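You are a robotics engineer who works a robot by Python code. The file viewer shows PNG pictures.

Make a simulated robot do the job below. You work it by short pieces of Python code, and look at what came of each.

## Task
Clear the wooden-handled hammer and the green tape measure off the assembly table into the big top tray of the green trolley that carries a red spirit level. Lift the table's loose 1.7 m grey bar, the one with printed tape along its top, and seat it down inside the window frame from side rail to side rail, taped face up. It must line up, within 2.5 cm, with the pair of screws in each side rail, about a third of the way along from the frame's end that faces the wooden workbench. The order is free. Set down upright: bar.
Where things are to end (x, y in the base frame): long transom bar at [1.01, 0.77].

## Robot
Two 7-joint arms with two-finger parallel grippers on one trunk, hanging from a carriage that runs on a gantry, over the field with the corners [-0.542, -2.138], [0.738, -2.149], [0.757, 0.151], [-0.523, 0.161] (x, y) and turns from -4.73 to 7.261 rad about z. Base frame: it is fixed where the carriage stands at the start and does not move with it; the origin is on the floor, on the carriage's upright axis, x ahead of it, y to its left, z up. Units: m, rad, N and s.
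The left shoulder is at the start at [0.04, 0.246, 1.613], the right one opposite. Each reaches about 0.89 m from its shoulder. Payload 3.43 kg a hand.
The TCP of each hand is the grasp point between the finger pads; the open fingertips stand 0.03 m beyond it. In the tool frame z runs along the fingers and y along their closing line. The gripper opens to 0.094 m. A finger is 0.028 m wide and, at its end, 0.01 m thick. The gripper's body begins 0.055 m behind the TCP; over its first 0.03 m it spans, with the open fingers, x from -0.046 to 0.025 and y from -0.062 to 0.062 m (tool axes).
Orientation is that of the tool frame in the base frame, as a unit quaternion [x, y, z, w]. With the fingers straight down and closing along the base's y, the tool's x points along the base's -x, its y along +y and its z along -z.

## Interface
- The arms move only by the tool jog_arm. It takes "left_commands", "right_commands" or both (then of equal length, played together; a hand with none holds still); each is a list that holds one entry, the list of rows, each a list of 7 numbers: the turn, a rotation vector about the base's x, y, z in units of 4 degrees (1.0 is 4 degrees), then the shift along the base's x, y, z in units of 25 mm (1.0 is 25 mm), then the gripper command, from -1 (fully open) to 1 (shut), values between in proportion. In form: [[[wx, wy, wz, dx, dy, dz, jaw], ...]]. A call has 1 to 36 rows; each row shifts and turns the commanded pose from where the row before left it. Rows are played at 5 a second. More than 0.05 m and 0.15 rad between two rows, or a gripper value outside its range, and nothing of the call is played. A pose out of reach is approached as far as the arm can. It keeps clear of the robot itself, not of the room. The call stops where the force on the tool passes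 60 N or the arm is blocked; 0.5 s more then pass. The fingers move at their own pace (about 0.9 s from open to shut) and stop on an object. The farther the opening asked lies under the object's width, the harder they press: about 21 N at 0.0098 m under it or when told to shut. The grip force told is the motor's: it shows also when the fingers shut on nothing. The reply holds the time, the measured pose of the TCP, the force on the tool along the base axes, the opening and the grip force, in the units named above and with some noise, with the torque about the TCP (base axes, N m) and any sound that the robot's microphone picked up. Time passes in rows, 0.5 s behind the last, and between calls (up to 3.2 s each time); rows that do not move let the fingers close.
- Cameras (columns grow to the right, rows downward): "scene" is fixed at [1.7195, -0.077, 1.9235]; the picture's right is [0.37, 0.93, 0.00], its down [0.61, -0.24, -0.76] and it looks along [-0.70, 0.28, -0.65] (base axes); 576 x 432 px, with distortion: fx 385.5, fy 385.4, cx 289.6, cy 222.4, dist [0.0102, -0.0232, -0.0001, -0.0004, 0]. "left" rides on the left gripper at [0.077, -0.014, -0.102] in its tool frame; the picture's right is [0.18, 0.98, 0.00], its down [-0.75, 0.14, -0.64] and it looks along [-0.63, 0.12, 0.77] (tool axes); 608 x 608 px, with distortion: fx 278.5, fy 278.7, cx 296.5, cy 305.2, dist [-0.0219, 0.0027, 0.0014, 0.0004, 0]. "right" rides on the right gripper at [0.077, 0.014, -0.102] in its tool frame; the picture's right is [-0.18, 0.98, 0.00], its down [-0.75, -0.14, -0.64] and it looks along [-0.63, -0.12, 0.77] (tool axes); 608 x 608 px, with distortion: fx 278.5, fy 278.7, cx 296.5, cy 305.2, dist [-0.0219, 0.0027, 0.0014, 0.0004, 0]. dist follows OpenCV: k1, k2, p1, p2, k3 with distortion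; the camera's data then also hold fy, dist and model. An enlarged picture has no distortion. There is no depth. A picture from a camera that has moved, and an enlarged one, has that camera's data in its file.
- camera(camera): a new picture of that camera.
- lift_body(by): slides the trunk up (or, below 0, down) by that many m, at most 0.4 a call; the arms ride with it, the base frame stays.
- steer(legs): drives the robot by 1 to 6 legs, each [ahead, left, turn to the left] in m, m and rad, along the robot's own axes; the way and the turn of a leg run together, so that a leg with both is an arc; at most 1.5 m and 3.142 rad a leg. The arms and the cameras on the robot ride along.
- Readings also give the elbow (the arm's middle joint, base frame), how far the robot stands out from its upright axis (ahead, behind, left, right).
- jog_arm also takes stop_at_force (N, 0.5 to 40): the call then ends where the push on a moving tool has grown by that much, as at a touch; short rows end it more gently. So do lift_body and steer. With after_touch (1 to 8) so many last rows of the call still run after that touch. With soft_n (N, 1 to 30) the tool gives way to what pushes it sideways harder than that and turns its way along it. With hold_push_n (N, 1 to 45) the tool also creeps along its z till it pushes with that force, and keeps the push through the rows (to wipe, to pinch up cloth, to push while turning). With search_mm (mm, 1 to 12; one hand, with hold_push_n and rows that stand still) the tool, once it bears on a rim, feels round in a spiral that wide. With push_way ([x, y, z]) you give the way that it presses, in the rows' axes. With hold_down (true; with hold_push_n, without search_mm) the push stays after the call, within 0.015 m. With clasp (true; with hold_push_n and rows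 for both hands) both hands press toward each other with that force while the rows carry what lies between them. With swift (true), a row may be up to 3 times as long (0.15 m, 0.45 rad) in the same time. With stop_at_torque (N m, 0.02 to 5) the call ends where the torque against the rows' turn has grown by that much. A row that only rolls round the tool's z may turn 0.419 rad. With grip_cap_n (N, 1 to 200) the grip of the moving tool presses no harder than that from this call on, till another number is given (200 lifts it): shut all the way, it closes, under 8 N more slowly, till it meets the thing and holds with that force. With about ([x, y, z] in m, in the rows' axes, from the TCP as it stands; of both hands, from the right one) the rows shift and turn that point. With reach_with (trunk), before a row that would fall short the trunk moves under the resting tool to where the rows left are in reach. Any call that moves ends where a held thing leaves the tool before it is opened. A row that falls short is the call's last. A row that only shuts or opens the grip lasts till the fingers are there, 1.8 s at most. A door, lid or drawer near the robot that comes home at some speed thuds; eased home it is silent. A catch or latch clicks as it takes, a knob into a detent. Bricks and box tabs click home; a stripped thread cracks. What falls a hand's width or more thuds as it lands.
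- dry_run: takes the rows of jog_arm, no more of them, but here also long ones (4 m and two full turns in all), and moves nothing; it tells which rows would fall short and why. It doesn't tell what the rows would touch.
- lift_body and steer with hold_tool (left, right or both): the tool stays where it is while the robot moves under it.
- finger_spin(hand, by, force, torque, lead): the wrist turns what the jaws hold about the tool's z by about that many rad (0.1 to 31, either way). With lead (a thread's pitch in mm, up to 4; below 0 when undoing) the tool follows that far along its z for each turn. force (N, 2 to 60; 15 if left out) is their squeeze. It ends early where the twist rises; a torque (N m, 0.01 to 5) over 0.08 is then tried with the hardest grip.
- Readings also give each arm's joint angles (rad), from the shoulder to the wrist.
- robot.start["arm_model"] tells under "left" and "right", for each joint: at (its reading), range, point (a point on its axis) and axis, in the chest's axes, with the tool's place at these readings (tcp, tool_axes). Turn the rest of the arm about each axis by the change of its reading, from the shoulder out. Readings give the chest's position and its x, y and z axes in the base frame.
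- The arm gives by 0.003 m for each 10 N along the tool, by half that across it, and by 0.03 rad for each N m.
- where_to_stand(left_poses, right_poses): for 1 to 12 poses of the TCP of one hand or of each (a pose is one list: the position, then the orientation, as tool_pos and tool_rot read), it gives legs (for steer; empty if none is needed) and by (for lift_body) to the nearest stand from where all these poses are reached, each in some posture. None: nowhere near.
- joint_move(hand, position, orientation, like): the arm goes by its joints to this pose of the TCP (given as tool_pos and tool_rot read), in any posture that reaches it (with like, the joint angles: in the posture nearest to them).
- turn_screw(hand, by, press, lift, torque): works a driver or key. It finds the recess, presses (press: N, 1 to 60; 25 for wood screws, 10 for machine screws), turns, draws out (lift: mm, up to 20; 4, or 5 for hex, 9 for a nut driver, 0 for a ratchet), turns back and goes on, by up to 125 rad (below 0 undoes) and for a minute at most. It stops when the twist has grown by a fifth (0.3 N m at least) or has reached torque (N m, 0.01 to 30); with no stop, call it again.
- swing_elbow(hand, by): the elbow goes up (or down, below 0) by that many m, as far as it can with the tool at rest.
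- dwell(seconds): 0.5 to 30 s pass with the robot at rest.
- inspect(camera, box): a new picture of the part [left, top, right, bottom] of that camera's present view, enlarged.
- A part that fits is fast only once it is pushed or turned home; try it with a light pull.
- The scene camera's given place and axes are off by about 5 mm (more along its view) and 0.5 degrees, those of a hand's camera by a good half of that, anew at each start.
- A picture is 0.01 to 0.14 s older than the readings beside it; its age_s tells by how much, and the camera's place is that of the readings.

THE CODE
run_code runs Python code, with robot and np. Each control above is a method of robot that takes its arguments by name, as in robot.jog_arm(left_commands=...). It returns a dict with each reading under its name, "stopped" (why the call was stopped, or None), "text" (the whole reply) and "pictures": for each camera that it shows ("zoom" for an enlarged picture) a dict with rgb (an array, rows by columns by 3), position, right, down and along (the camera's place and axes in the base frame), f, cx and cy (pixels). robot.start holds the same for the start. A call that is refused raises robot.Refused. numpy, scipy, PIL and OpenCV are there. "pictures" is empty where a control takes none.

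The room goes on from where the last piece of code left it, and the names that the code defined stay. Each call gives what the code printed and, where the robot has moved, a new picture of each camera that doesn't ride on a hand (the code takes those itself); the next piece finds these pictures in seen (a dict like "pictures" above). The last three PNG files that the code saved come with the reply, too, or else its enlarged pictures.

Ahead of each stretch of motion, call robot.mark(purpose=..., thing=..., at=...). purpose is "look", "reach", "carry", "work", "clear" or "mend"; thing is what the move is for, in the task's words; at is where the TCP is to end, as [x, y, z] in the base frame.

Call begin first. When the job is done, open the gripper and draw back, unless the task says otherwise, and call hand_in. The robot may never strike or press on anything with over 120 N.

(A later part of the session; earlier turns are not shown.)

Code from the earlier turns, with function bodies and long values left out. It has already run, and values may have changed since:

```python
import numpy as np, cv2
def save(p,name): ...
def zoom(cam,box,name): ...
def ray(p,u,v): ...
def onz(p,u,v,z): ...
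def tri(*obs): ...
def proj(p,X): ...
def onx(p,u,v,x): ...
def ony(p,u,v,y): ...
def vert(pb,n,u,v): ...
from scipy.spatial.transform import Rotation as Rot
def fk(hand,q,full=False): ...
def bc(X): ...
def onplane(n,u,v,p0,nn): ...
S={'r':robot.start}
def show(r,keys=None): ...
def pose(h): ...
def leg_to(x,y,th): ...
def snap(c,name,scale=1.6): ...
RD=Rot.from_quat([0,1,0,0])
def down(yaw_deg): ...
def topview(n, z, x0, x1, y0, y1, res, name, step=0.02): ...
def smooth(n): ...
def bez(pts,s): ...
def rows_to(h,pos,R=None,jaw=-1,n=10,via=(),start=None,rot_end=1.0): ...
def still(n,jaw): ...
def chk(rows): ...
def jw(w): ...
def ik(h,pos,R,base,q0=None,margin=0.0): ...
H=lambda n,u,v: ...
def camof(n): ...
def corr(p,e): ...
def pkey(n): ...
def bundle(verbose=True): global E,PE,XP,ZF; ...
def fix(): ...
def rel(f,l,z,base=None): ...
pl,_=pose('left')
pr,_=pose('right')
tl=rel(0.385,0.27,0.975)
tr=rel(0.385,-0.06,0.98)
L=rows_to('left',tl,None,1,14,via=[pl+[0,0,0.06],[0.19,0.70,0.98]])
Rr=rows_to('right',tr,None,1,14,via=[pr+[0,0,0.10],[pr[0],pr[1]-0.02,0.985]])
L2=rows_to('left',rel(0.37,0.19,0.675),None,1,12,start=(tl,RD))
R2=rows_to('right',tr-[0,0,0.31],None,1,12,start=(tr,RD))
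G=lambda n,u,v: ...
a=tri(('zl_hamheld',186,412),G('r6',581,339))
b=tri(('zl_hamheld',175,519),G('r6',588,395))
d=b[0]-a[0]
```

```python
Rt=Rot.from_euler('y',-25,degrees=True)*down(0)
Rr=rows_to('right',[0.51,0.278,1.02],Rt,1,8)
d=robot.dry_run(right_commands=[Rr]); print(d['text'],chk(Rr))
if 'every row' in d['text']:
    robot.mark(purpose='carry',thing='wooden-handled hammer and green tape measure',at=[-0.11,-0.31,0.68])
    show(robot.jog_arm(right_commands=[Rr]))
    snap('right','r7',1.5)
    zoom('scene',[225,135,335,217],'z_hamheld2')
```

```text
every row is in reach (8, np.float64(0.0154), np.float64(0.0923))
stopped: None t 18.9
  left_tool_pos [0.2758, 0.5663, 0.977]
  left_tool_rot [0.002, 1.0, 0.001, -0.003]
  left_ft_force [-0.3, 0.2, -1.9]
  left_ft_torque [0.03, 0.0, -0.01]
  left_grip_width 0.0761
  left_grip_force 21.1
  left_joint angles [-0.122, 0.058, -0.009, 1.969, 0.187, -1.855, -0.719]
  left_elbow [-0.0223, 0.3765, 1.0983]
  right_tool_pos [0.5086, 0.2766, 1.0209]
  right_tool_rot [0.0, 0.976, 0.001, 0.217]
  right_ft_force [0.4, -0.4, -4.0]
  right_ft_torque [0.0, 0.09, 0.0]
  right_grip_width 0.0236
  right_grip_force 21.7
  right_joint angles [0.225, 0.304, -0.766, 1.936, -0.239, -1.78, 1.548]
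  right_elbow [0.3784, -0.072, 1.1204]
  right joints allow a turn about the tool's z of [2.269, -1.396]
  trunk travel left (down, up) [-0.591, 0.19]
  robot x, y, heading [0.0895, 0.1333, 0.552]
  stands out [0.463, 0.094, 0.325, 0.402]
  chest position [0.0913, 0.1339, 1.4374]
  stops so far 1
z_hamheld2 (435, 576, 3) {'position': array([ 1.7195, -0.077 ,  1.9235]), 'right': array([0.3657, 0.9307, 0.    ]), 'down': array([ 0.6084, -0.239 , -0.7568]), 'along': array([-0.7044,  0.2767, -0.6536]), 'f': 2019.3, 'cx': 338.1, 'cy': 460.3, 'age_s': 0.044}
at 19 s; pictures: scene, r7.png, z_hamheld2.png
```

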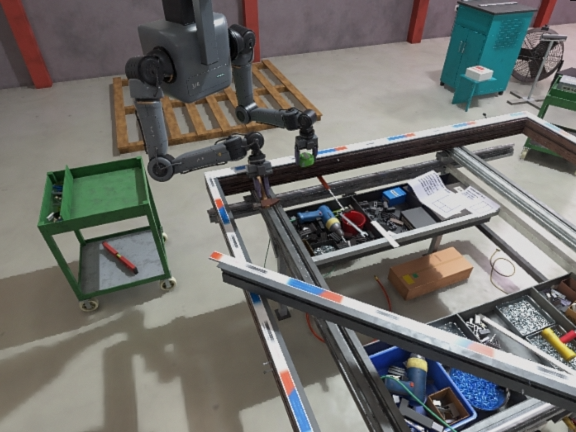

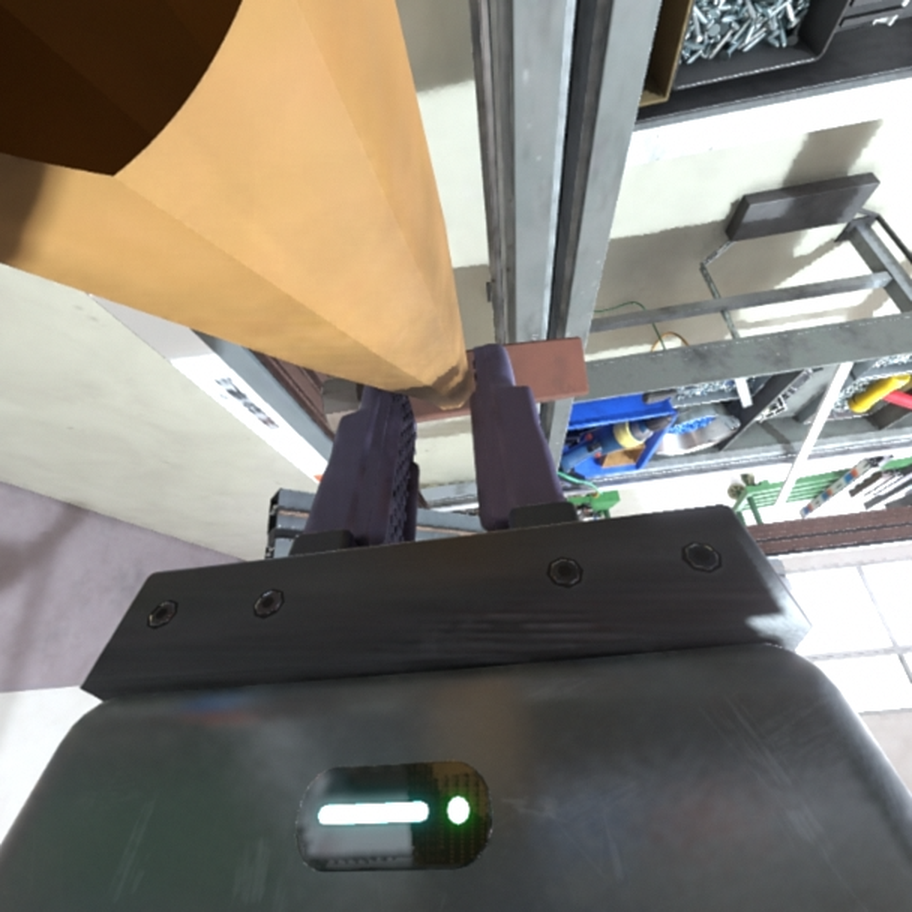

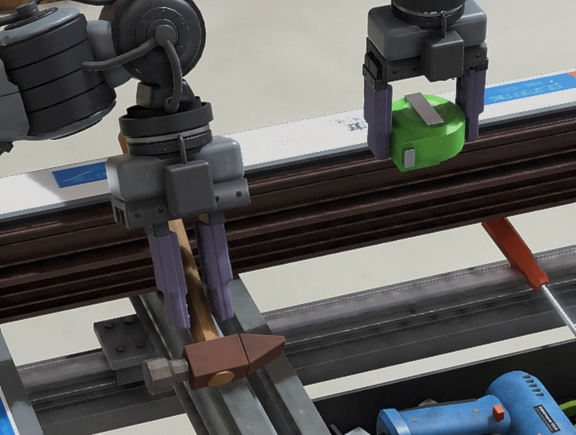

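```python
leg=leg_to(-0.18,-0.73,np.radians(90)); print(leg)
robot.mark(purpose='carry',thing='wooden-handled hammer and green tape measure',at=[-0.11,-0.31,0.68])
show(robot.steer(legs=[leg]))
snap('left','l8',2);snap('right','r8',2)
```

```text
[-0.924586718633194, -0.19398745309353393, 1.0187963267948965]
stopped: None t 23.9
  left_tool_pos [-0.4539, -0.3501, 0.9771]
  left_tool_rot [-0.49, 0.872, -0.001, -0.002]
  left_ft_force [0.5, 0.4, -1.9]
  left_ft_torque [0.01, -0.02, -0.04]
  left_grip_width 0.0762
  left_grip_force 21.0
  left_joint angles [-0.122, 0.058, -0.009, 1.969, 0.187, -1.855, -0.717]
  left_elbow [-0.4459, -0.705, 1.0958]
  right_tool_pos [-0.0852, -0.2994, 1.0214]
  right_tool_rot [-0.479, 0.851, 0.107, 0.189]
  right_ft_force [0.6, 0.0, -3.0]
  right_ft_torque [-0.09, 0.03, -0.01]
  right_grip_width 0.0236
  right_grip_force 21.4
  right_joint angles [0.225, 0.3, -0.764, 1.936, -0.239, -1.782, 1.545]
  right_elbow [0.1457, -0.5942, 1.1224]
  trunk travel left (down, up) [-0.591, 0.19]
  robot x, y, heading [-0.1799, -0.7322, 1.573]
  stands out [0.464, 0.094, 0.325, 0.4]
  chest position [-0.1792, -0.731, 1.4383]
  stops so far 1
  cut short leg 1
at 24 s; pictures: scene, l8.png, r8.png
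```

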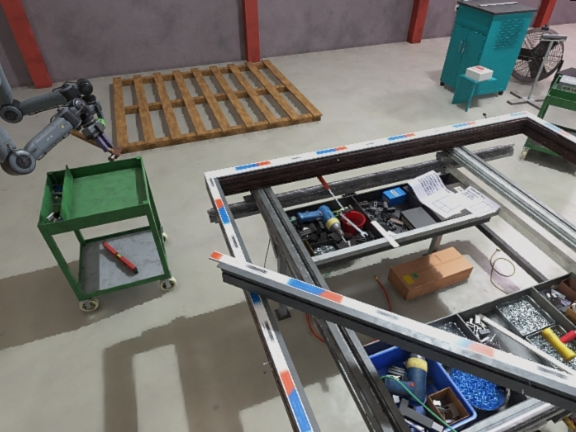

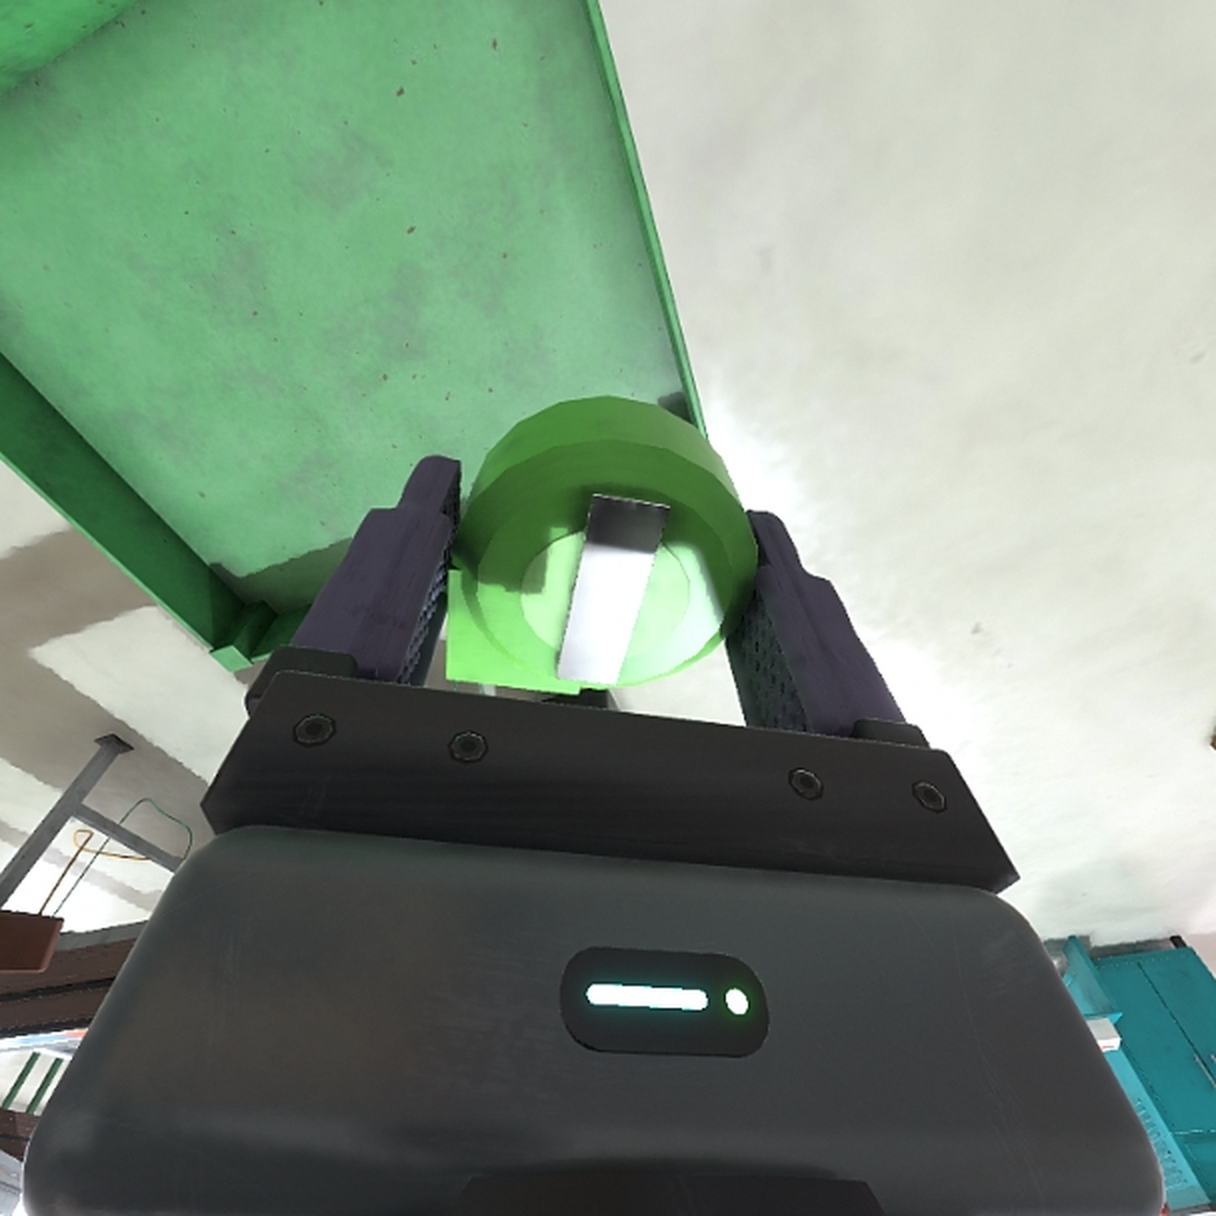

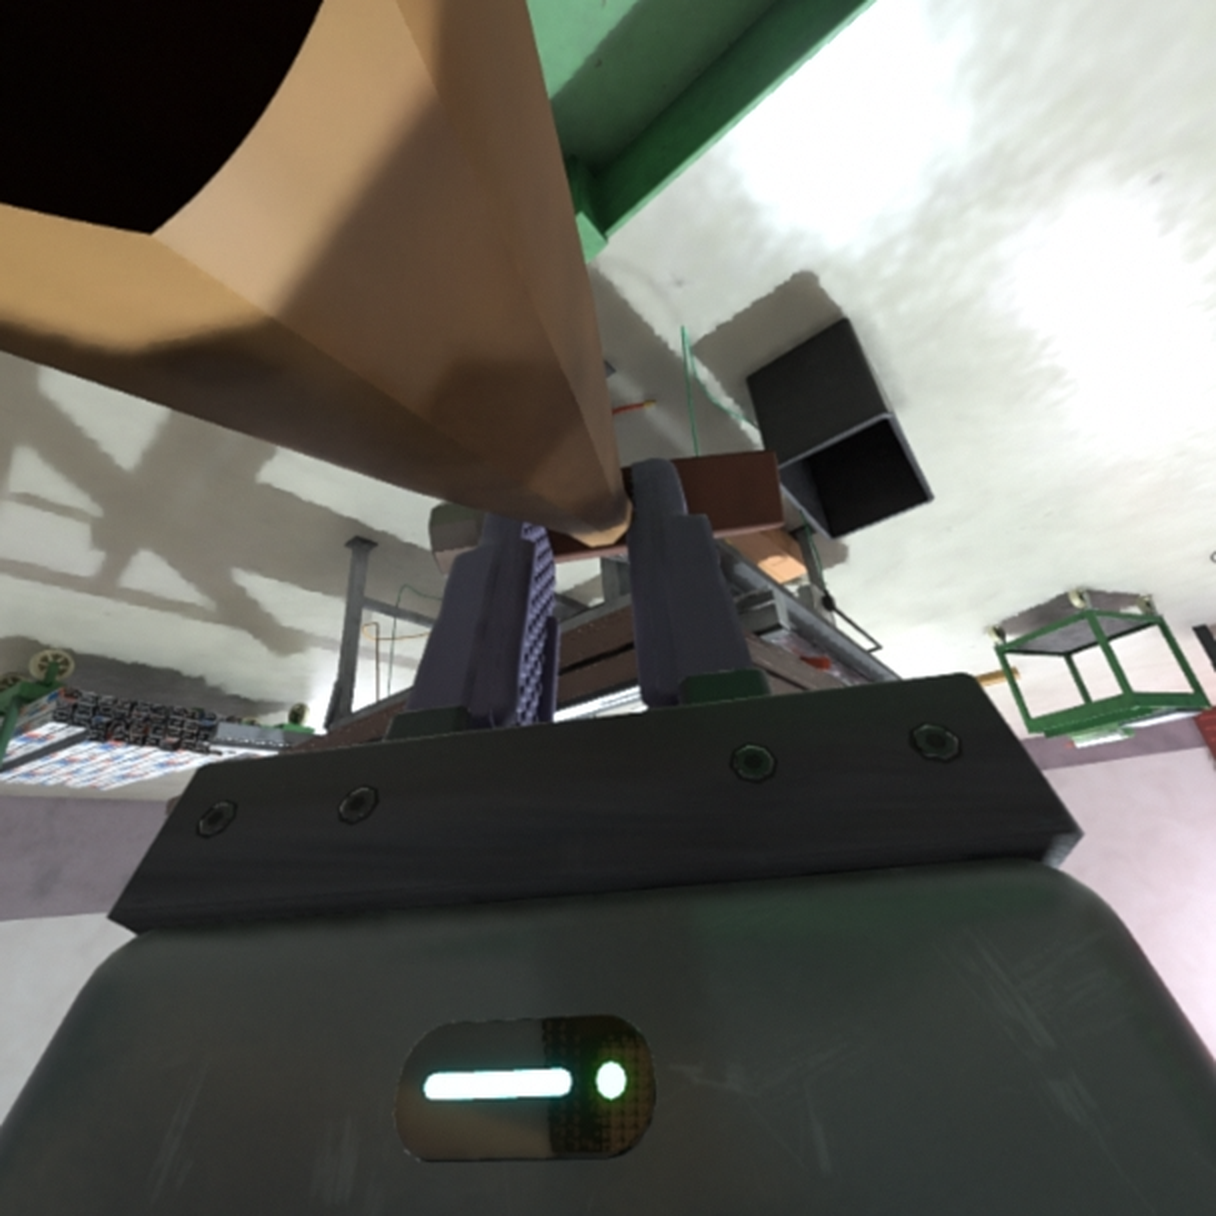

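```python
zoom('scene',[65,155,155,222],'z_tray2'); fix()
print('post',tri(('z_tray',526,243),H('l8',231,672),H('r8',590,262)))
for z in [0.63,0.65,0.67]:
    print(z,[proj('z_tray2',onz(*H('l8',u,v),z)).round(0) for u,v in [(401,91),(410,230),(494,44),(385,377),(203,495)]])
print('floor edge +x',onz(*H('l8',0,353),0.65),onz(*H('l8',210,565),0.65),'rim +x',onz(*H('l8',0,455),0.715),onz(*H('l8',205,648),0.715),'rim -x',onz(*H('l8',597,0),0.715),onz(*H('l8',700,410),0.715))
print('divider',onz(*H('l8',125,0),0.65),onz(*H('l8',0,100),0.65),' +y floor edge',onz(*H('r8',600,175),0.65),onz(*H('r8',775,5),0.65))
```

```text
z_tray2 (435, 576, 3) {'position': array([ 1.7195, -0.077 ,  1.9235]), 'right': array([0.3657, 0.9307, 0.    ]), 'down': array([ 0.6084, -0.239 , -0.7568]), 'along': array([-0.7044,  0.2767, -0.6536]), 'f': 2469.8, 'cx': 1437.0, 'cy': 434.6, 'age_s': 0.035}
post (array([-0.0137, -0.1828,  0.6974]), [0.002, 0.004, 0.004])
0.63 [array([147., 208.]), array([223., 213.]), array([149., 171.]), array([317., 239.]), array([363., 375.])]
0.65 [array([143., 186.]), array([216., 191.]), array([145., 151.]), array([306., 216.]), array([350., 344.])]
0.67 [array([139., 164.]), array([209., 169.]), array([142., 131.]), array([295., 192.]), array([336., 313.])]
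floor edge +x [-0.0342 -0.4789  0.65  ] [-0.0373 -0.2733  0.65  ] rim +x [-0.0349 -0.424   0.715 ] [-0.0297 -0.2264  0.715 ] rim -x [-0.5036 -0.4791  0.715 ] [-0.5021 -0.2779  0.715 ]
divider [-0.2712 -0.5795  0.65  ] [-0.1694 -0.5762  0.65  ]  +y floor edge [-0.0456 -0.199   0.65  ] [-0.173  -0.1974  0.65  ]
at 24 s; pictures: z_tray2.png
```

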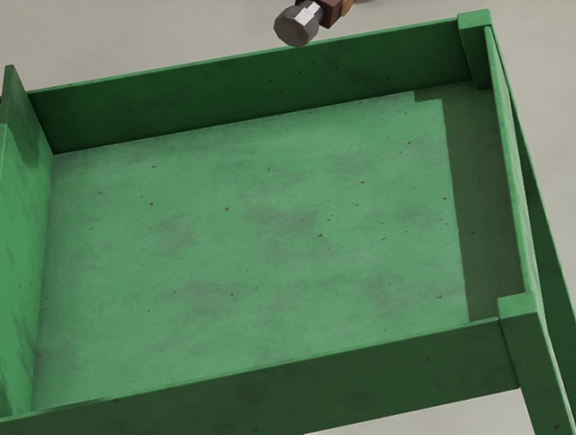

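```python
print(tri(('z_tray2',151,204),H('l8',401,91)),tri(('z_tray2',227,209),H('l8',410,230)))
L=rows_to('left',[-0.385,-0.38,0.679],None,1,13)
Rr=rows_to('right',[-0.125,-0.32,0.708],None,1,13)
d=robot.dry_run(left_commands=[L+[[0,0,0,0,0,-0.8,1]]],right_commands=[Rr+[[0,0,0,0,0,-1.6,1]]]); print(d['text'],chk(L),chk(Rr))
if 'every row' in d['text']:
    robot.mark(purpose='carry',thing='green tape measure and wooden-handled hammer',at=[-0.385,-0.38,0.665])
    show(robot.jog_arm(left_commands=[L],right_commands=[Rr]))
    if S['r']['stopped'] is None:
        dn=[[0,0,0,0,0,-0.1,1]]*8
        show(robot.jog_arm(left_commands=[dn],right_commands=[dn],stop_at_force=4))
    snap('left','l9',1.3);snap('right','r9',1.3);zoom('scene',[50,130,170,220],'z_tray3')
```

```text
(array([-0.3863, -0.4946,  0.6329]), [0.0019, 0.0019]) (array([-0.3537, -0.4316,  0.6328]), [0.0022, 0.0022])
right hand would fall short: row 14 (row 14: the arm is stretched; short by 0.006 m and 0.0 rad; the last pose is in reach with the trunk moved by -0.1 m; with reach_with the robot looks for a place from which the rows are in reach) (13, np.float64(0.0412), np.float64(0.0)) (13, np.float64(0.0425), np.float64(0.0))
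at 24 s; pictures: scene
```

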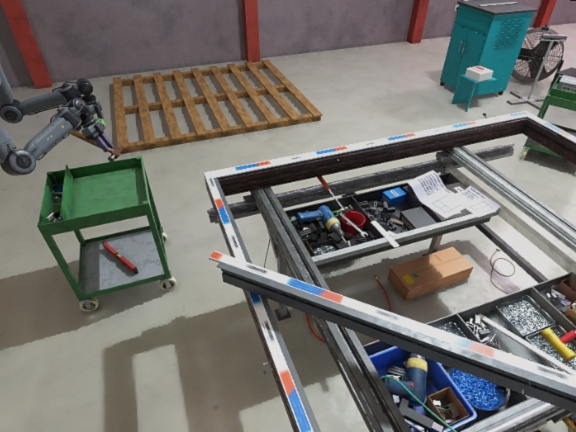

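```python
Rh=Rot.from_euler('z',95,degrees=True)*Rot.from_euler('y',-25,degrees=True)*RD
Rr=rows_to('right',[-0.115,-0.33,0.708],Rh,1,13)
d=robot.dry_run(left_commands=[L+[[0,0,0,0,0,-0.8,1]]],right_commands=[Rr+[[0,0,0,0,-0.5,-1.6,1]]]); print(d['text'],chk(L),chk(Rr))
if 'every row' in d['text']:
    robot.mark(purpose='carry',thing='green tape measure and wooden-handled hammer',at=[-0.385,-0.38,0.665])
    show(robot.jog_arm(left_commands=[L],right_commands=[Rr]))
    if S['r']['stopped'] is None:
        dn=[[0,0,0,0,0,-0.1,1]]*8
        show(robot.jog_arm(left_commands=[dn],right_commands=[dn],stop_at_force=4))
    snap('left','l9',1.3);snap('right','r9',1.3);zoom('scene',[50,130,170,220],'z_tray3')
```

```text
every row is in reach (13, np.float64(0.0412), np.float64(0.0)) (13, np.float64(0.0424), np.float64(0.0848))
stopped: None t 27.6
  left_tool_pos [-0.3856, -0.38, 0.6783]
  left_tool_rot [-0.49, 0.872, 0.0, -0.003]
  left_ft_force [-0.4, 0.1, -2.3]
  left_ft_torque [0.03, 0.01, -0.01]
  left_grip_width 0.0761
  left_grip_force 21.3
  left_joint angles [0.023, -0.073, -0.04, 0.935, 0.134, -0.962, -0.621]
  left_elbow [-0.4021, -0.6541, 1.0994]
  right_tool_pos [-0.1151, -0.3297, 0.7079]
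  right_tool_rot [0.721, -0.659, -0.157, -0.146]
  right_ft_force [-0.8, -0.4, -4.4]
  right_ft_torque [-0.09, -0.03, 0.03]
  right_grip_width 0.0236
  right_grip_force 21.0
  right_joint angles [0.435, 0.232, -1.497, 0.974, -0.03, -0.712, 1.443]
  right_elbow [0.1129, -0.5454, 1.133]
  left joints allow a turn about the tool's z of [5.061, -0.524]
  right joints allow a turn about the tool's z of [2.967, -5.585]
  trunk travel left (down, up) [-0.591, 0.19]
  robot x, y, heading [-0.1798, -0.7325, 1.573]
  stands out [0.428, 0.094, 0.308, 0.367]
  chest position [-0.1792, -0.7334, 1.4379]
  stops so far 1
stopped: stopped in row 8 (left hand): the force on the tool changed by as much as was asked; the commanded pose now lies on the row's line, as far along as the tool got t 29.6
  left_tool_pos [-0.3845, -0.3796, 0.6642]
  left_tool_rot [-0.49, 0.872, 0.0, -0.003]
  left_ft_force [-0.5, 0.2, -2.8]
  left_ft_torque [0.05, 0.01, -0.03]
  left_grip_width 0.0761
  left_grip_force 20.9
  left_joint angles [0.063, -0.073, -0.035, 0.836, 0.122, -0.902, -0.611]
  left_elbow [-0.4031, -0.6408, 1.1029]
  right_tool_pos [-0.1161, -0.3301, 0.6934]
  right_tool_rot [0.72, -0.66, -0.16, -0.145]
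  right_ft_force [-0.5, -0.7, -3.6]
  right_ft_torque [-0.09, 0.0, -0.01]
  right_grip_width 0.0236
  right_grip_force 21.1
  right_joint angles [0.428, 0.187, -1.496, 0.876, -0.014, -0.653, 1.435]
  right_elbow [0.0976, -0.5431, 1.1302]
  left joints allow a turn about the tool's z of [5.061, -0.698]
  right joints allow a turn about the tool's z of [2.793, -5.585]
  trunk travel left (down, up) [-0.591, 0.19]
  robot x, y, heading [-0.1798, -0.7325, 1.573]
  stands out [0.429, 0.094, 0.308, 0.352]
  chest position [-0.1793, -0.7334, 1.4377]
  stops so far 1
  stopped in row 8 (left hand) the force on the tool changed by as much as was asked; the commanded pose now lies on the row's line, as far along as the tool got
z_tray3 (435, 576, 3) {'position': array([ 1.7195, -0.077 ,  1.9235]), 'right': array([0.3657, 0.9307, 0.    ]), 'down': array([ 0.6084, -0.239 , -0.7568]), 'along': array([-0.7044,  0.2767, -0.6536]), 'f': 1851.1, 'cx': 1149.5, 'cy': 445.0, 'age_s': 0.027}
at 30 s; pictures: scene, l9.png, r9.png, z_tray3.png
```

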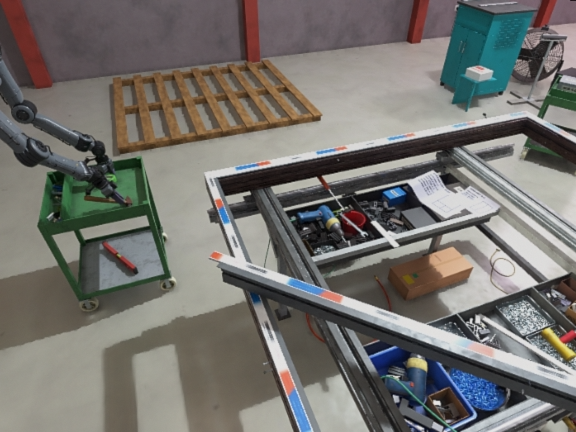

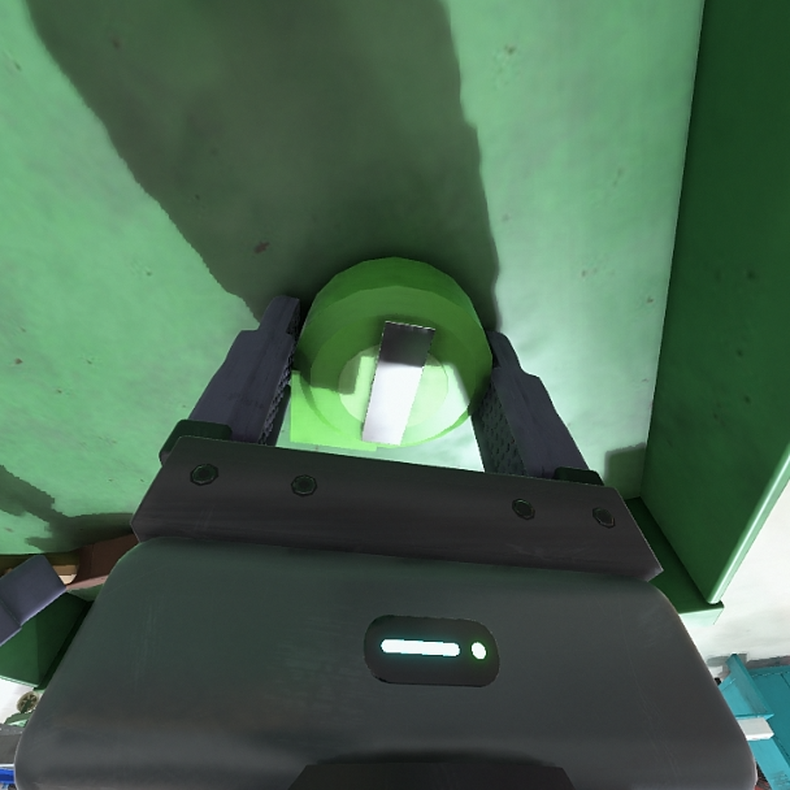

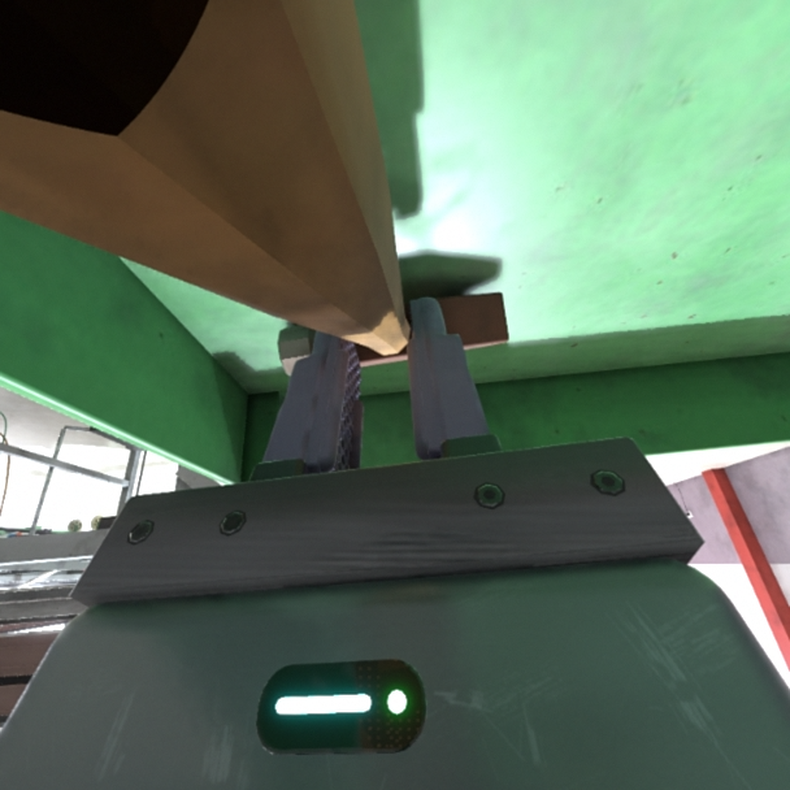

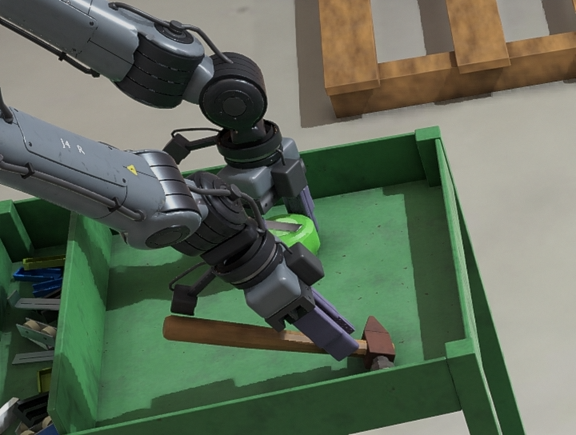

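```python
pr,_=pose('right')
Rr=rows_to('right',pr+[0.001,-0.009,-0.026],None,1,7,via=[pr+[0,-0.006,-0.012]])
robot.mark(purpose='carry',thing='wooden-handled hammer',at=[-0.115,-0.339,0.668])
show(robot.jog_arm(left_commands=[still(7,-1)],right_commands=[Rr],stop_at_force=9))
snap('left','l10',1.3);snap('right','r10',1.3);zoom('scene',[50,130,170,220],'z_tray4')
```

```text
stopped: None t 31.8
  left_tool_pos [-0.3844, -0.3793, 0.664]
  left_tool_rot [-0.49, 0.872, 0.0, -0.003]
  left_ft_force [0.2, 0.3, 0.8]
  left_ft_torque [0.04, -0.02, 0.02]
  left_grip_width 0.0939
  left_grip_force 0.1
  left_joint angles [0.066, -0.073, -0.035, 0.831, 0.122, -0.901, -0.611]
  left_elbow [-0.4031, -0.6408, 1.1029]
  right_tool_pos [-0.1149, -0.3392, 0.6689]
  right_tool_rot [0.719, -0.66, -0.163, -0.145]
  right_ft_force [-0.3, -0.2, -2.1]
  right_ft_torque [0.03, -0.04, 0.03]
  right_grip_width 0.0236
  right_grip_force 21.0
  right_joint angles [0.403, 0.108, -1.513, 0.707, 0.03, -0.559, 1.424]
  right_elbow [0.0716, -0.5536, 1.1273]
  left joints allow a turn about the tool's z of [5.061, -0.698]
  right joints allow a turn about the tool's z of [2.618, -5.585]
  trunk travel left (down, up) [-0.591, 0.19]
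  robot x, y, heading [-0.1798, -0.7325, 1.573]
  stands out [0.419, 0.094, 0.308, 0.324]
  chest position [-0.1793, -0.7333, 1.4379]
  stops so far 1
z_tray4 (435, 576, 3) {'position': array([ 1.7195, -0.077 ,  1.9235]), 'right': array([0.3657, 0.9307, 0.    ]), 'down': array([ 0.6084, -0.239 , -0.7568]), 'along': array([-0.7044,  0.2767, -0.6536]), 'f': 1851.1, 'cx': 1149.5, 'cy': 445.0, 'age_s': 0.026}
at 32 s; pictures: scene, l10.png, r10.png, z_tray4.png
```

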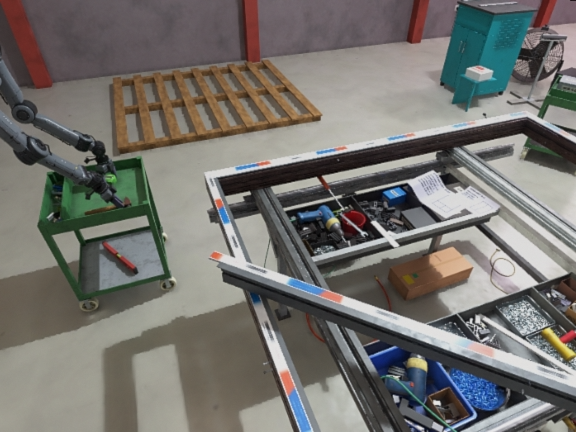

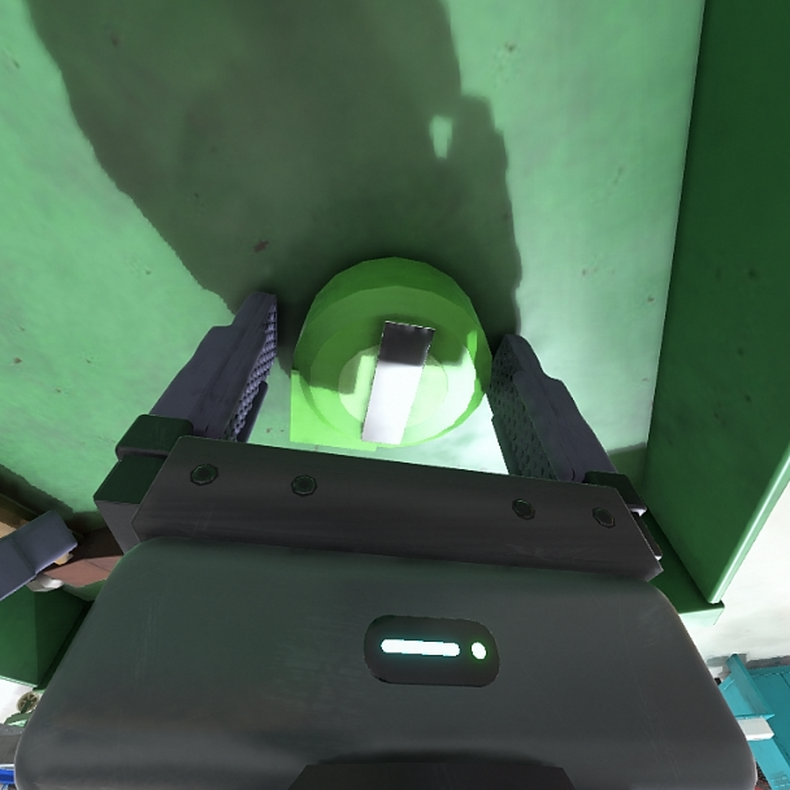

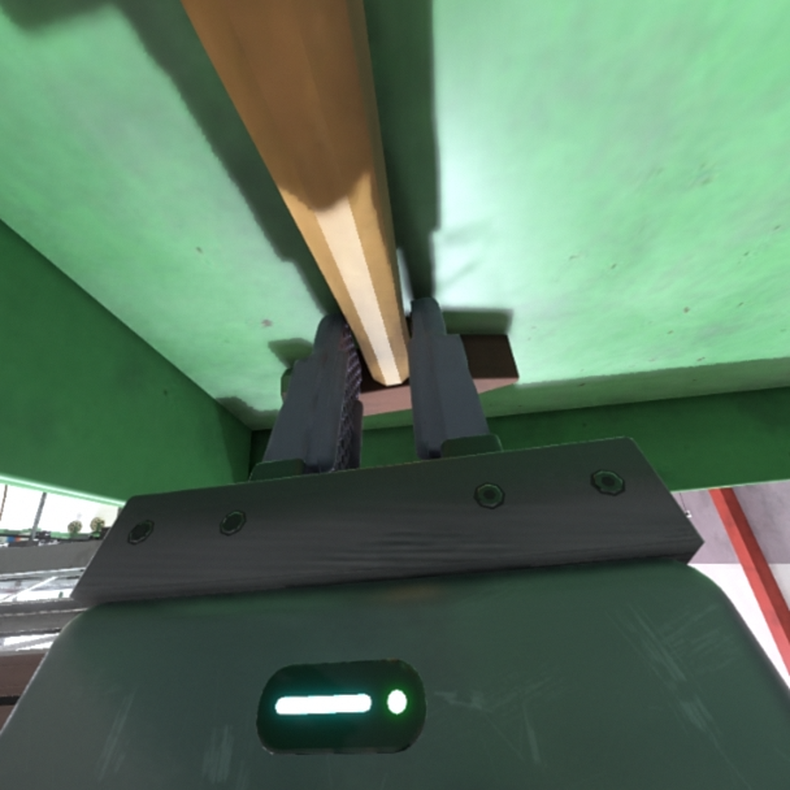

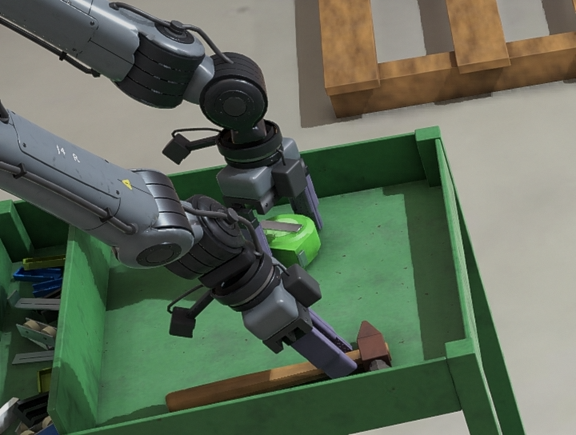

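```python
def ori(yaw,pitch): return Rot.from_euler('z',yaw,degrees=True)*Rot.from_euler('y',-pitch,degrees=True)*RD
ST=np.array([0.745,0.14,0]); b=(0.745,0.14,np.pi/2,1.438)
x,y,_=S['r']['robot x, y, heading']; off=np.array([x,y,0])-ST
WL=np.array([0.18,0.64,1.15]); WR=np.array([1.33,0.53,1.17])
print(ik('left',WL,ori(90,32),b),ik('right',WR,ori(44,35),b),ik('right',[1.395,0.594,0.98],down(44),b),ik('right',[1.2,0.68,1.01],down(22),b),ik('right',[1.01,0.765,0.885],down(0),b),sep='\n')
pl,_=pose('left');pr,_=pose('right')
def rows2(h,pos,R,jaw,n,via=(),r0=0.0,start=None):
    p0,R0=start if start else pose(h)
    w=(R*R0.inv()).as_rotvec(); ss=smooth(n); pts=[bez([p0,*via,pos],s) for s in ss]; rs=np.clip((ss-r0)/(1-r0),0,1)
    return [[*map(float,w*(rs[i+1]-rs[i])/np.radians(4)),*map(float,(pts[i+1]-pts[i])/0.025),float(jaw)] for i in range(n)]
n=26
L=still(3,-1)+rows2('left',WL+off,ori(90,32),-1,n,via=[pl+[0,0,0.16],pl+[-0.03,0,0.34]],r0=0.15)
Rr=still(3,jw(0.06))+rows2('right',WR+off,ori(44,35),-1,n,via=[pr+[0,-0.01,0.2],pr+[0.03,-0.02,0.38]],r0=0.15)
for r_ in Rr[3:9]: r_[6]=jw(0.06)
print(chk(L),chk(Rr))
print((pr+np.cumsum(np.array(Rr)[:,3:6],0)*0.025)[3:16],(pl+np.cumsum(np.array(L)[:,3:6],0)*0.025)[3:16])
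d=robot.dry_run(left_commands=[L],right_commands=[Rr]); print(d['text'])
```

```text
(array([ 0.54,  0.04,  0.86,  1.75,  0.2 , -1.77, -1.06]), 0.0, array([0.462, 0.371, 1.159]))
(array([ 0.1 ,  0.14,  0.74,  2.13,  0.  , -1.69,  0.06]), 0.0, array([1.06 , 0.235, 1.109]))
(array([ 0.95,  1.  , -1.07,  0.61, -1.29, -0.15,  1.88]), 0.0, array([1.261, 0.358, 1.33 ]))
(array([ 0.44,  0.18,  0.33,  1.32,  0.09, -1.79,  0.72]), 0.0, array([1.063, 0.348, 1.151]))
(array([ 0.72,  0.04,  0.  ,  0.57, -0.11, -1.29,  1.65]), 0.0, array([1.005, 0.427, 1.204]))
(29, np.float64(0.0453), np.float64(0.0615)) (29, np.float64(0.0549), np.float64(0.0715))
[[-0.1149 -0.3393  0.6703]
 [-0.1149 -0.3395  0.6748]
 [-0.1148 -0.3399  0.6829]
 [-0.1147 -0.3405  0.6948]
 [-0.1143 -0.3413  0.7107]
 [-0.1134 -0.3423  0.7306]
 [-0.1117 -0.3435  0.7544]
 [-0.1085 -0.3448  0.7818]
 [-0.1031 -0.3462  0.8122]
 [-0.0944 -0.3476  0.845 ]
 [-0.0814 -0.3489  0.8793]
 [-0.0631 -0.35    0.9143]
 [-0.0386 -0.3509  0.949 ]] [[-0.3844 -0.3793  0.6651]
 [-0.3844 -0.3793  0.6688]
 [-0.3845 -0.3793  0.6752]
 [-0.3846 -0.3793  0.6849]
 [-0.3849 -0.3792  0.6979]
 [-0.3857 -0.3791  0.7145]
 [-0.3871 -0.3789  0.7346]
 [-0.3897 -0.3783  0.7581]
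 [-0.3939 -0.3771  0.7848]
 [-0.4004 -0.3752  0.8142]
 [-0.4099 -0.372   0.8457]
 [-0.4232 -0.3674  0.8787]
 [-0.4407 -0.3609  0.9123]]
every row is in reach
at 32 s; pictures: scene
```

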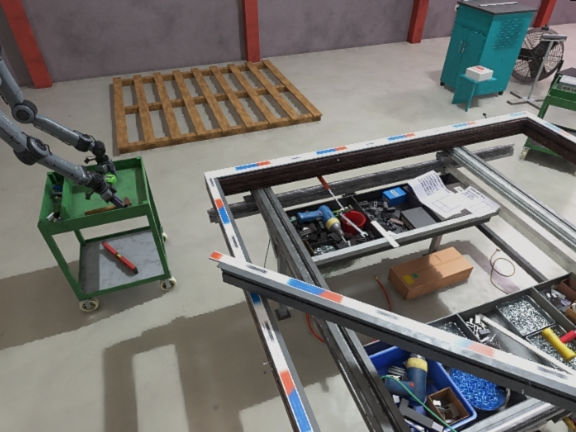

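```python
WR=np.array([1.37,0.57,1.18]); n=32
L=still(3,-1)+rows2('left',WL+off,ori(90,32),-1,n,via=[pl+[0,0,0.16],pl+[-0.03,0,0.34]],r0=0.15)
Rr=still(3,jw(0.06))+rows2('right',WR+off,ori(44,35),-1,n,via=[pr+[0,-0.01,0.2],pr+[0.03,-0.02,0.38]],r0=0.15)
for r_ in Rr[3:10]: r_[6]=jw(0.06)
d=robot.dry_run(left_commands=[L],right_commands=[Rr]); print(d['text'],chk(L),chk(Rr))
if 'every row' in d['text']:
    robot.mark(purpose='clear',thing='wooden-handled hammer and green tape measure',at=[float(v) for v in WR+off])
    show(robot.jog_arm(left_commands=[L],right_commands=[Rr]))
    snap('left','l11',1.3);snap('right','r11',1.3);zoom('scene',[40,140,170,238],'z_tray5')
```

```text
every row is in reach (35, np.float64(0.0368), np.float64(0.05)) (35, np.float64(0.048), np.float64(0.0581))
stopped: None t 42.1
  left_tool_pos [-0.7458, -0.2343, 1.1511]
  left_tool_rot [-0.679, 0.681, 0.191, 0.194]
  left_ft_force [-0.2, 0.6, 0.1]
  left_ft_torque [0.05, 0.0, -0.01]
  left_grip_width 0.0939
  left_grip_force 0.0
  left_joint angles [0.119, 1.361, -0.087, 1.649, -1.058, -0.22, 1.545]
  left_elbow [-0.7573, -0.656, 1.3694]
  right_tool_pos [0.4452, -0.3015, 1.1794]
  right_tool_rot [-0.36, 0.884, 0.107, 0.278]
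  right_ft_force [-0.6, -0.8, 1.6]
  right_ft_torque [-0.02, 0.01, 0.01]
  right_grip_width 0.0936
  right_grip_force 0.1
  right_joint angles [0.208, 0.255, 0.719, 1.946, 0.007, -1.667, 0.061]
  right_elbow [0.1707, -0.6009, 1.1249]
  left joints allow a turn about the tool's z of [4.538, -1.571]
  right joints allow a turn about the tool's z of [3.665, -3.84]
  trunk travel left (down, up) [-0.591, 0.19]
  robot x, y, heading [-0.1798, -0.7325, 1.573]
  stands out [0.532, 0.094, 0.64, 0.687]
  chest position [-0.1792, -0.7333, 1.438]
  stops so far 1
z_tray5 (435, 576, 3) {'position': array([ 1.7195, -0.077 ,  1.9235]), 'right': array([0.3657, 0.9307, 0.    ]), 'down': array([ 0.6084, -0.239 , -0.7568]), 'along': array([-0.7044,  0.2767, -0.6536]), 'f': 1707.8, 'cx': 1105.1, 'cy': 365.4, 'age_s': 0.027}
at 42 s; pictures: scene, l11.png, r11.png, z_tray5.png
```

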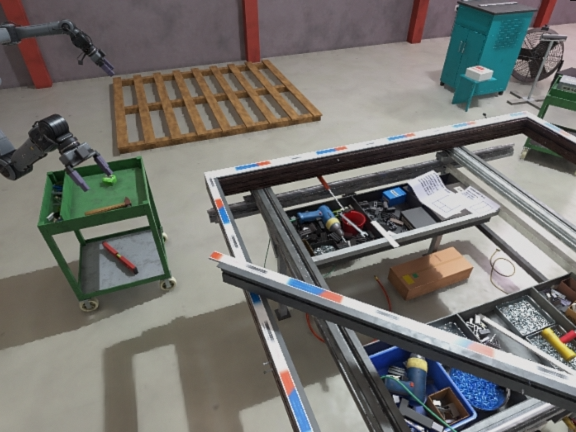

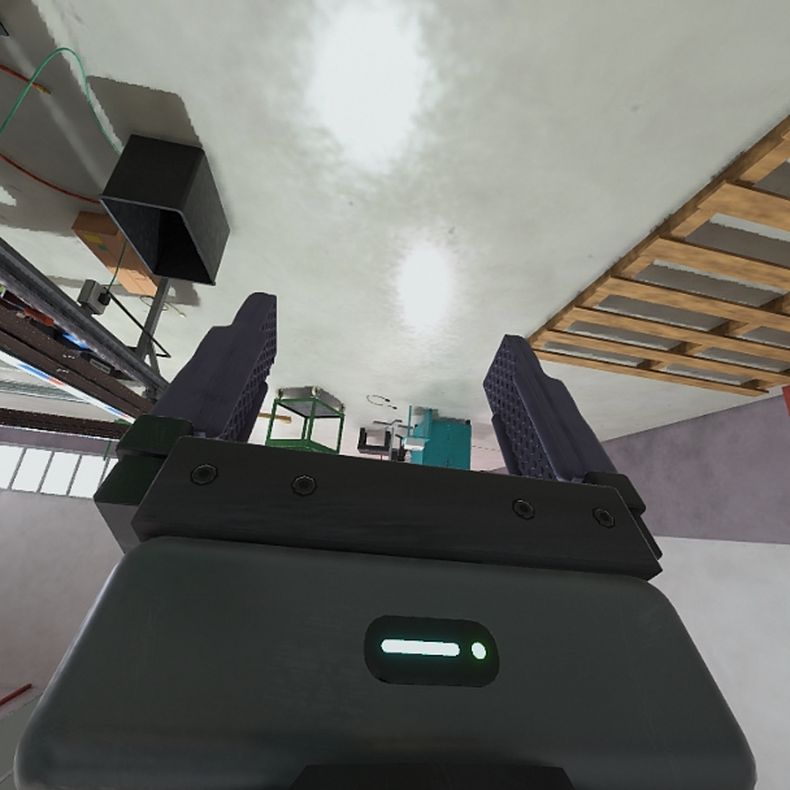

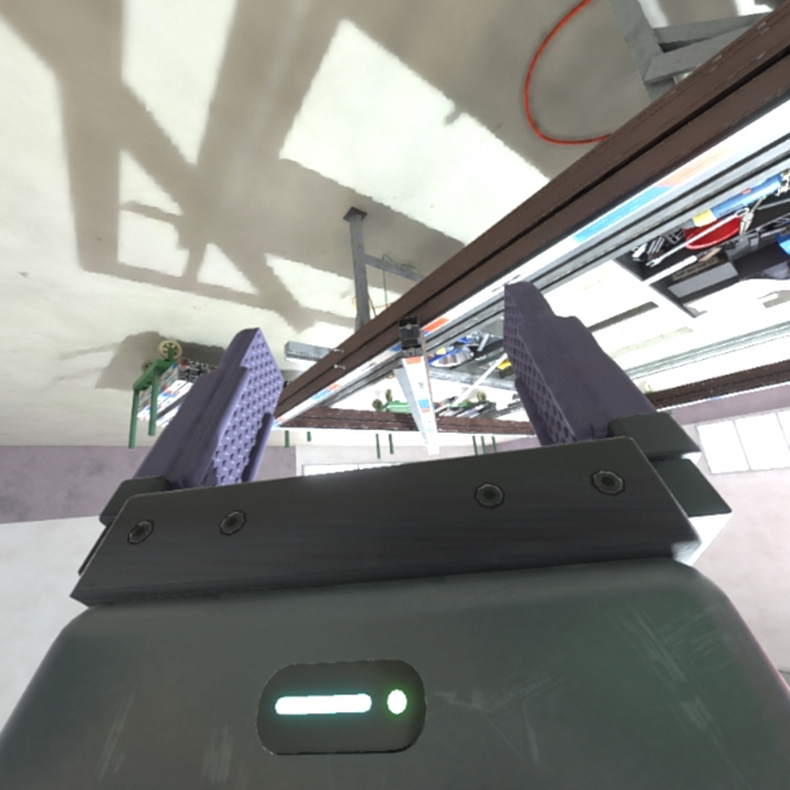

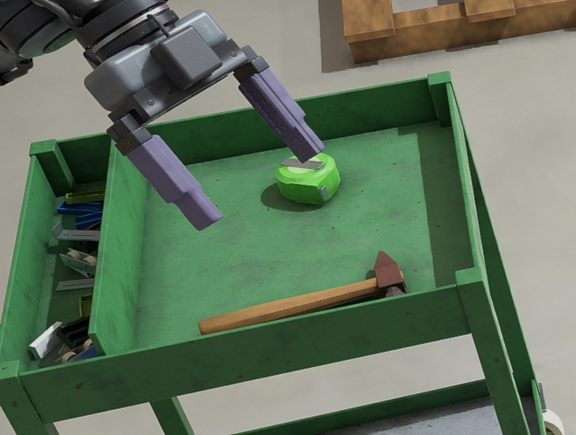

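```python
zoom('right',[250,230,380,360],'zr_bar11')
zoom('scene',[270,260,366,332],'z_barp1')
zoom('scene',[430,315,526,387],'z_barp2')
```

```text
zr_bar11 (608, 608, 3) {'position': array([ 0.3476, -0.3759,  1.2185]), 'right': array([-0.5753,  0.8125,  0.0941]), 'down': array([0.2745, 0.0836, 0.9579]), 'along': array([ 0.7705,  0.577 , -0.2712]), 'f': 1297.8, 'cx': 217.3, 'cy': 352.1, 'age_s': 0.043}
z_barp1 (435, 576, 3) {'position': array([ 1.7195, -0.077 ,  1.9235]), 'right': array([0.3657, 0.9307, 0.    ]), 'down': array([ 0.6084, -0.239 , -0.7568]), 'along': array([-0.7044,  0.2767, -0.6536]), 'f': 2314.7, 'cx': 117.4, 'cy': -224.4, 'age_s': 0.027}
z_barp2 (435, 576, 3) {'position': array([ 1.7195, -0.077 ,  1.9235]), 'right': array([0.3657, 0.9307, 0.    ]), 'down': array([ 0.6084, -0.239 , -0.7568]), 'along': array([-0.7044,  0.2767, -0.6536]), 'f': 2296.9, 'cx': -836.3, 'cy': -549.9, 'age_s': 0.027}
at 42 s; pictures: zr_bar11.png, z_barp1.png, z_barp2.png
```

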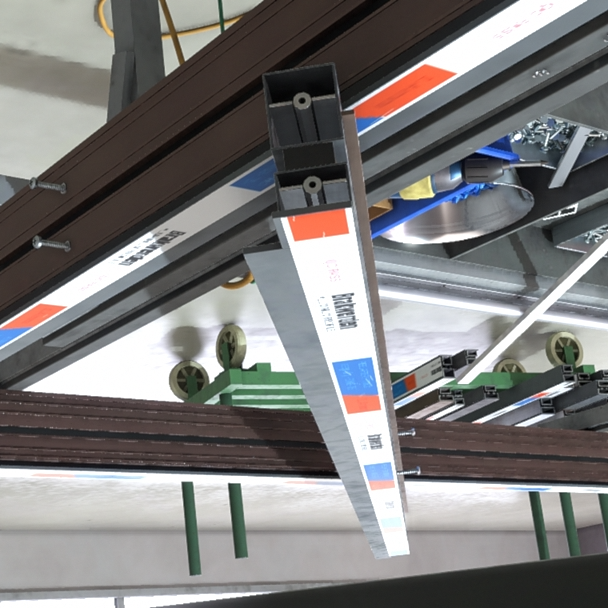

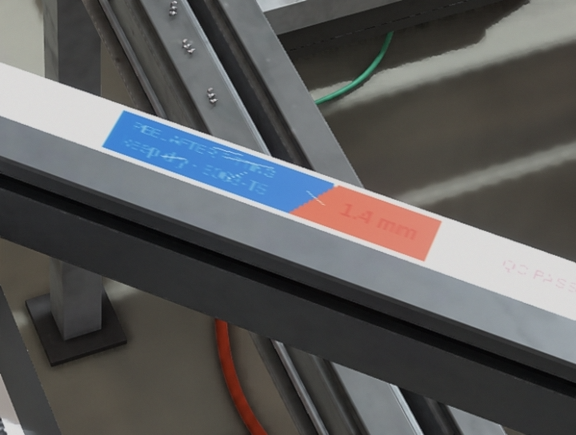

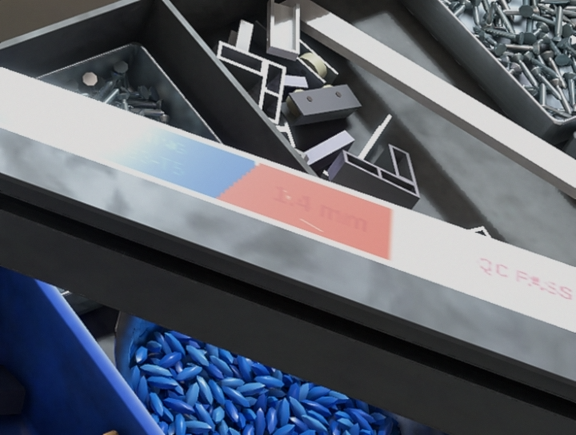

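```python
leg=leg_to(0.745,0.14,np.radians(90)); print(leg)
robot.mark(purpose='reach',thing='grey bar',at=[1.395,0.594,0.985])
show(robot.steer(legs=[leg]))
snap('left','l12',2);snap('right','r12',2)
```

```text
[0.8714806684254929, -0.9257609781864348, -0.002203673205103396]
stopped: None t 48.7
  left_tool_pos [0.1862, 0.6331, 1.1505]
  left_tool_rot [-0.677, 0.684, 0.19, 0.194]
  left_ft_force [-0.3, 0.3, 0.5]
  left_ft_torque [0.0, 0.0, 0.0]
  left_grip_width 0.0939
  left_grip_force 0.0
  left_joint angles [0.112, 1.365, -0.084, 1.651, -1.054, -0.218, 1.545]
  left_elbow [0.1693, 0.2109, 1.3725]
  right_tool_pos [1.3753, 0.5548, 1.1792]
  right_tool_rot [-0.356, 0.886, 0.107, 0.279]
  right_ft_force [-0.1, -0.3, 0.2]
  right_ft_torque [-0.04, 0.03, -0.01]
  right_grip_width 0.0936
  right_grip_force 0.0
  right_joint angles [0.208, 0.253, 0.721, 1.946, 0.007, -1.665, 0.059]
  right_elbow [1.099, 0.2565, 1.1277]
  trunk travel left (down, up) [-0.591, 0.19]
  robot x, y, heading [0.7477, 0.1315, 1.571]
  stands out [0.532, 0.094, 0.64, 0.687]
  chest position [0.7488, 0.1297, 1.4377]
  stops so far 1
at 49 s; pictures: scene, l12.png, r12.png
```

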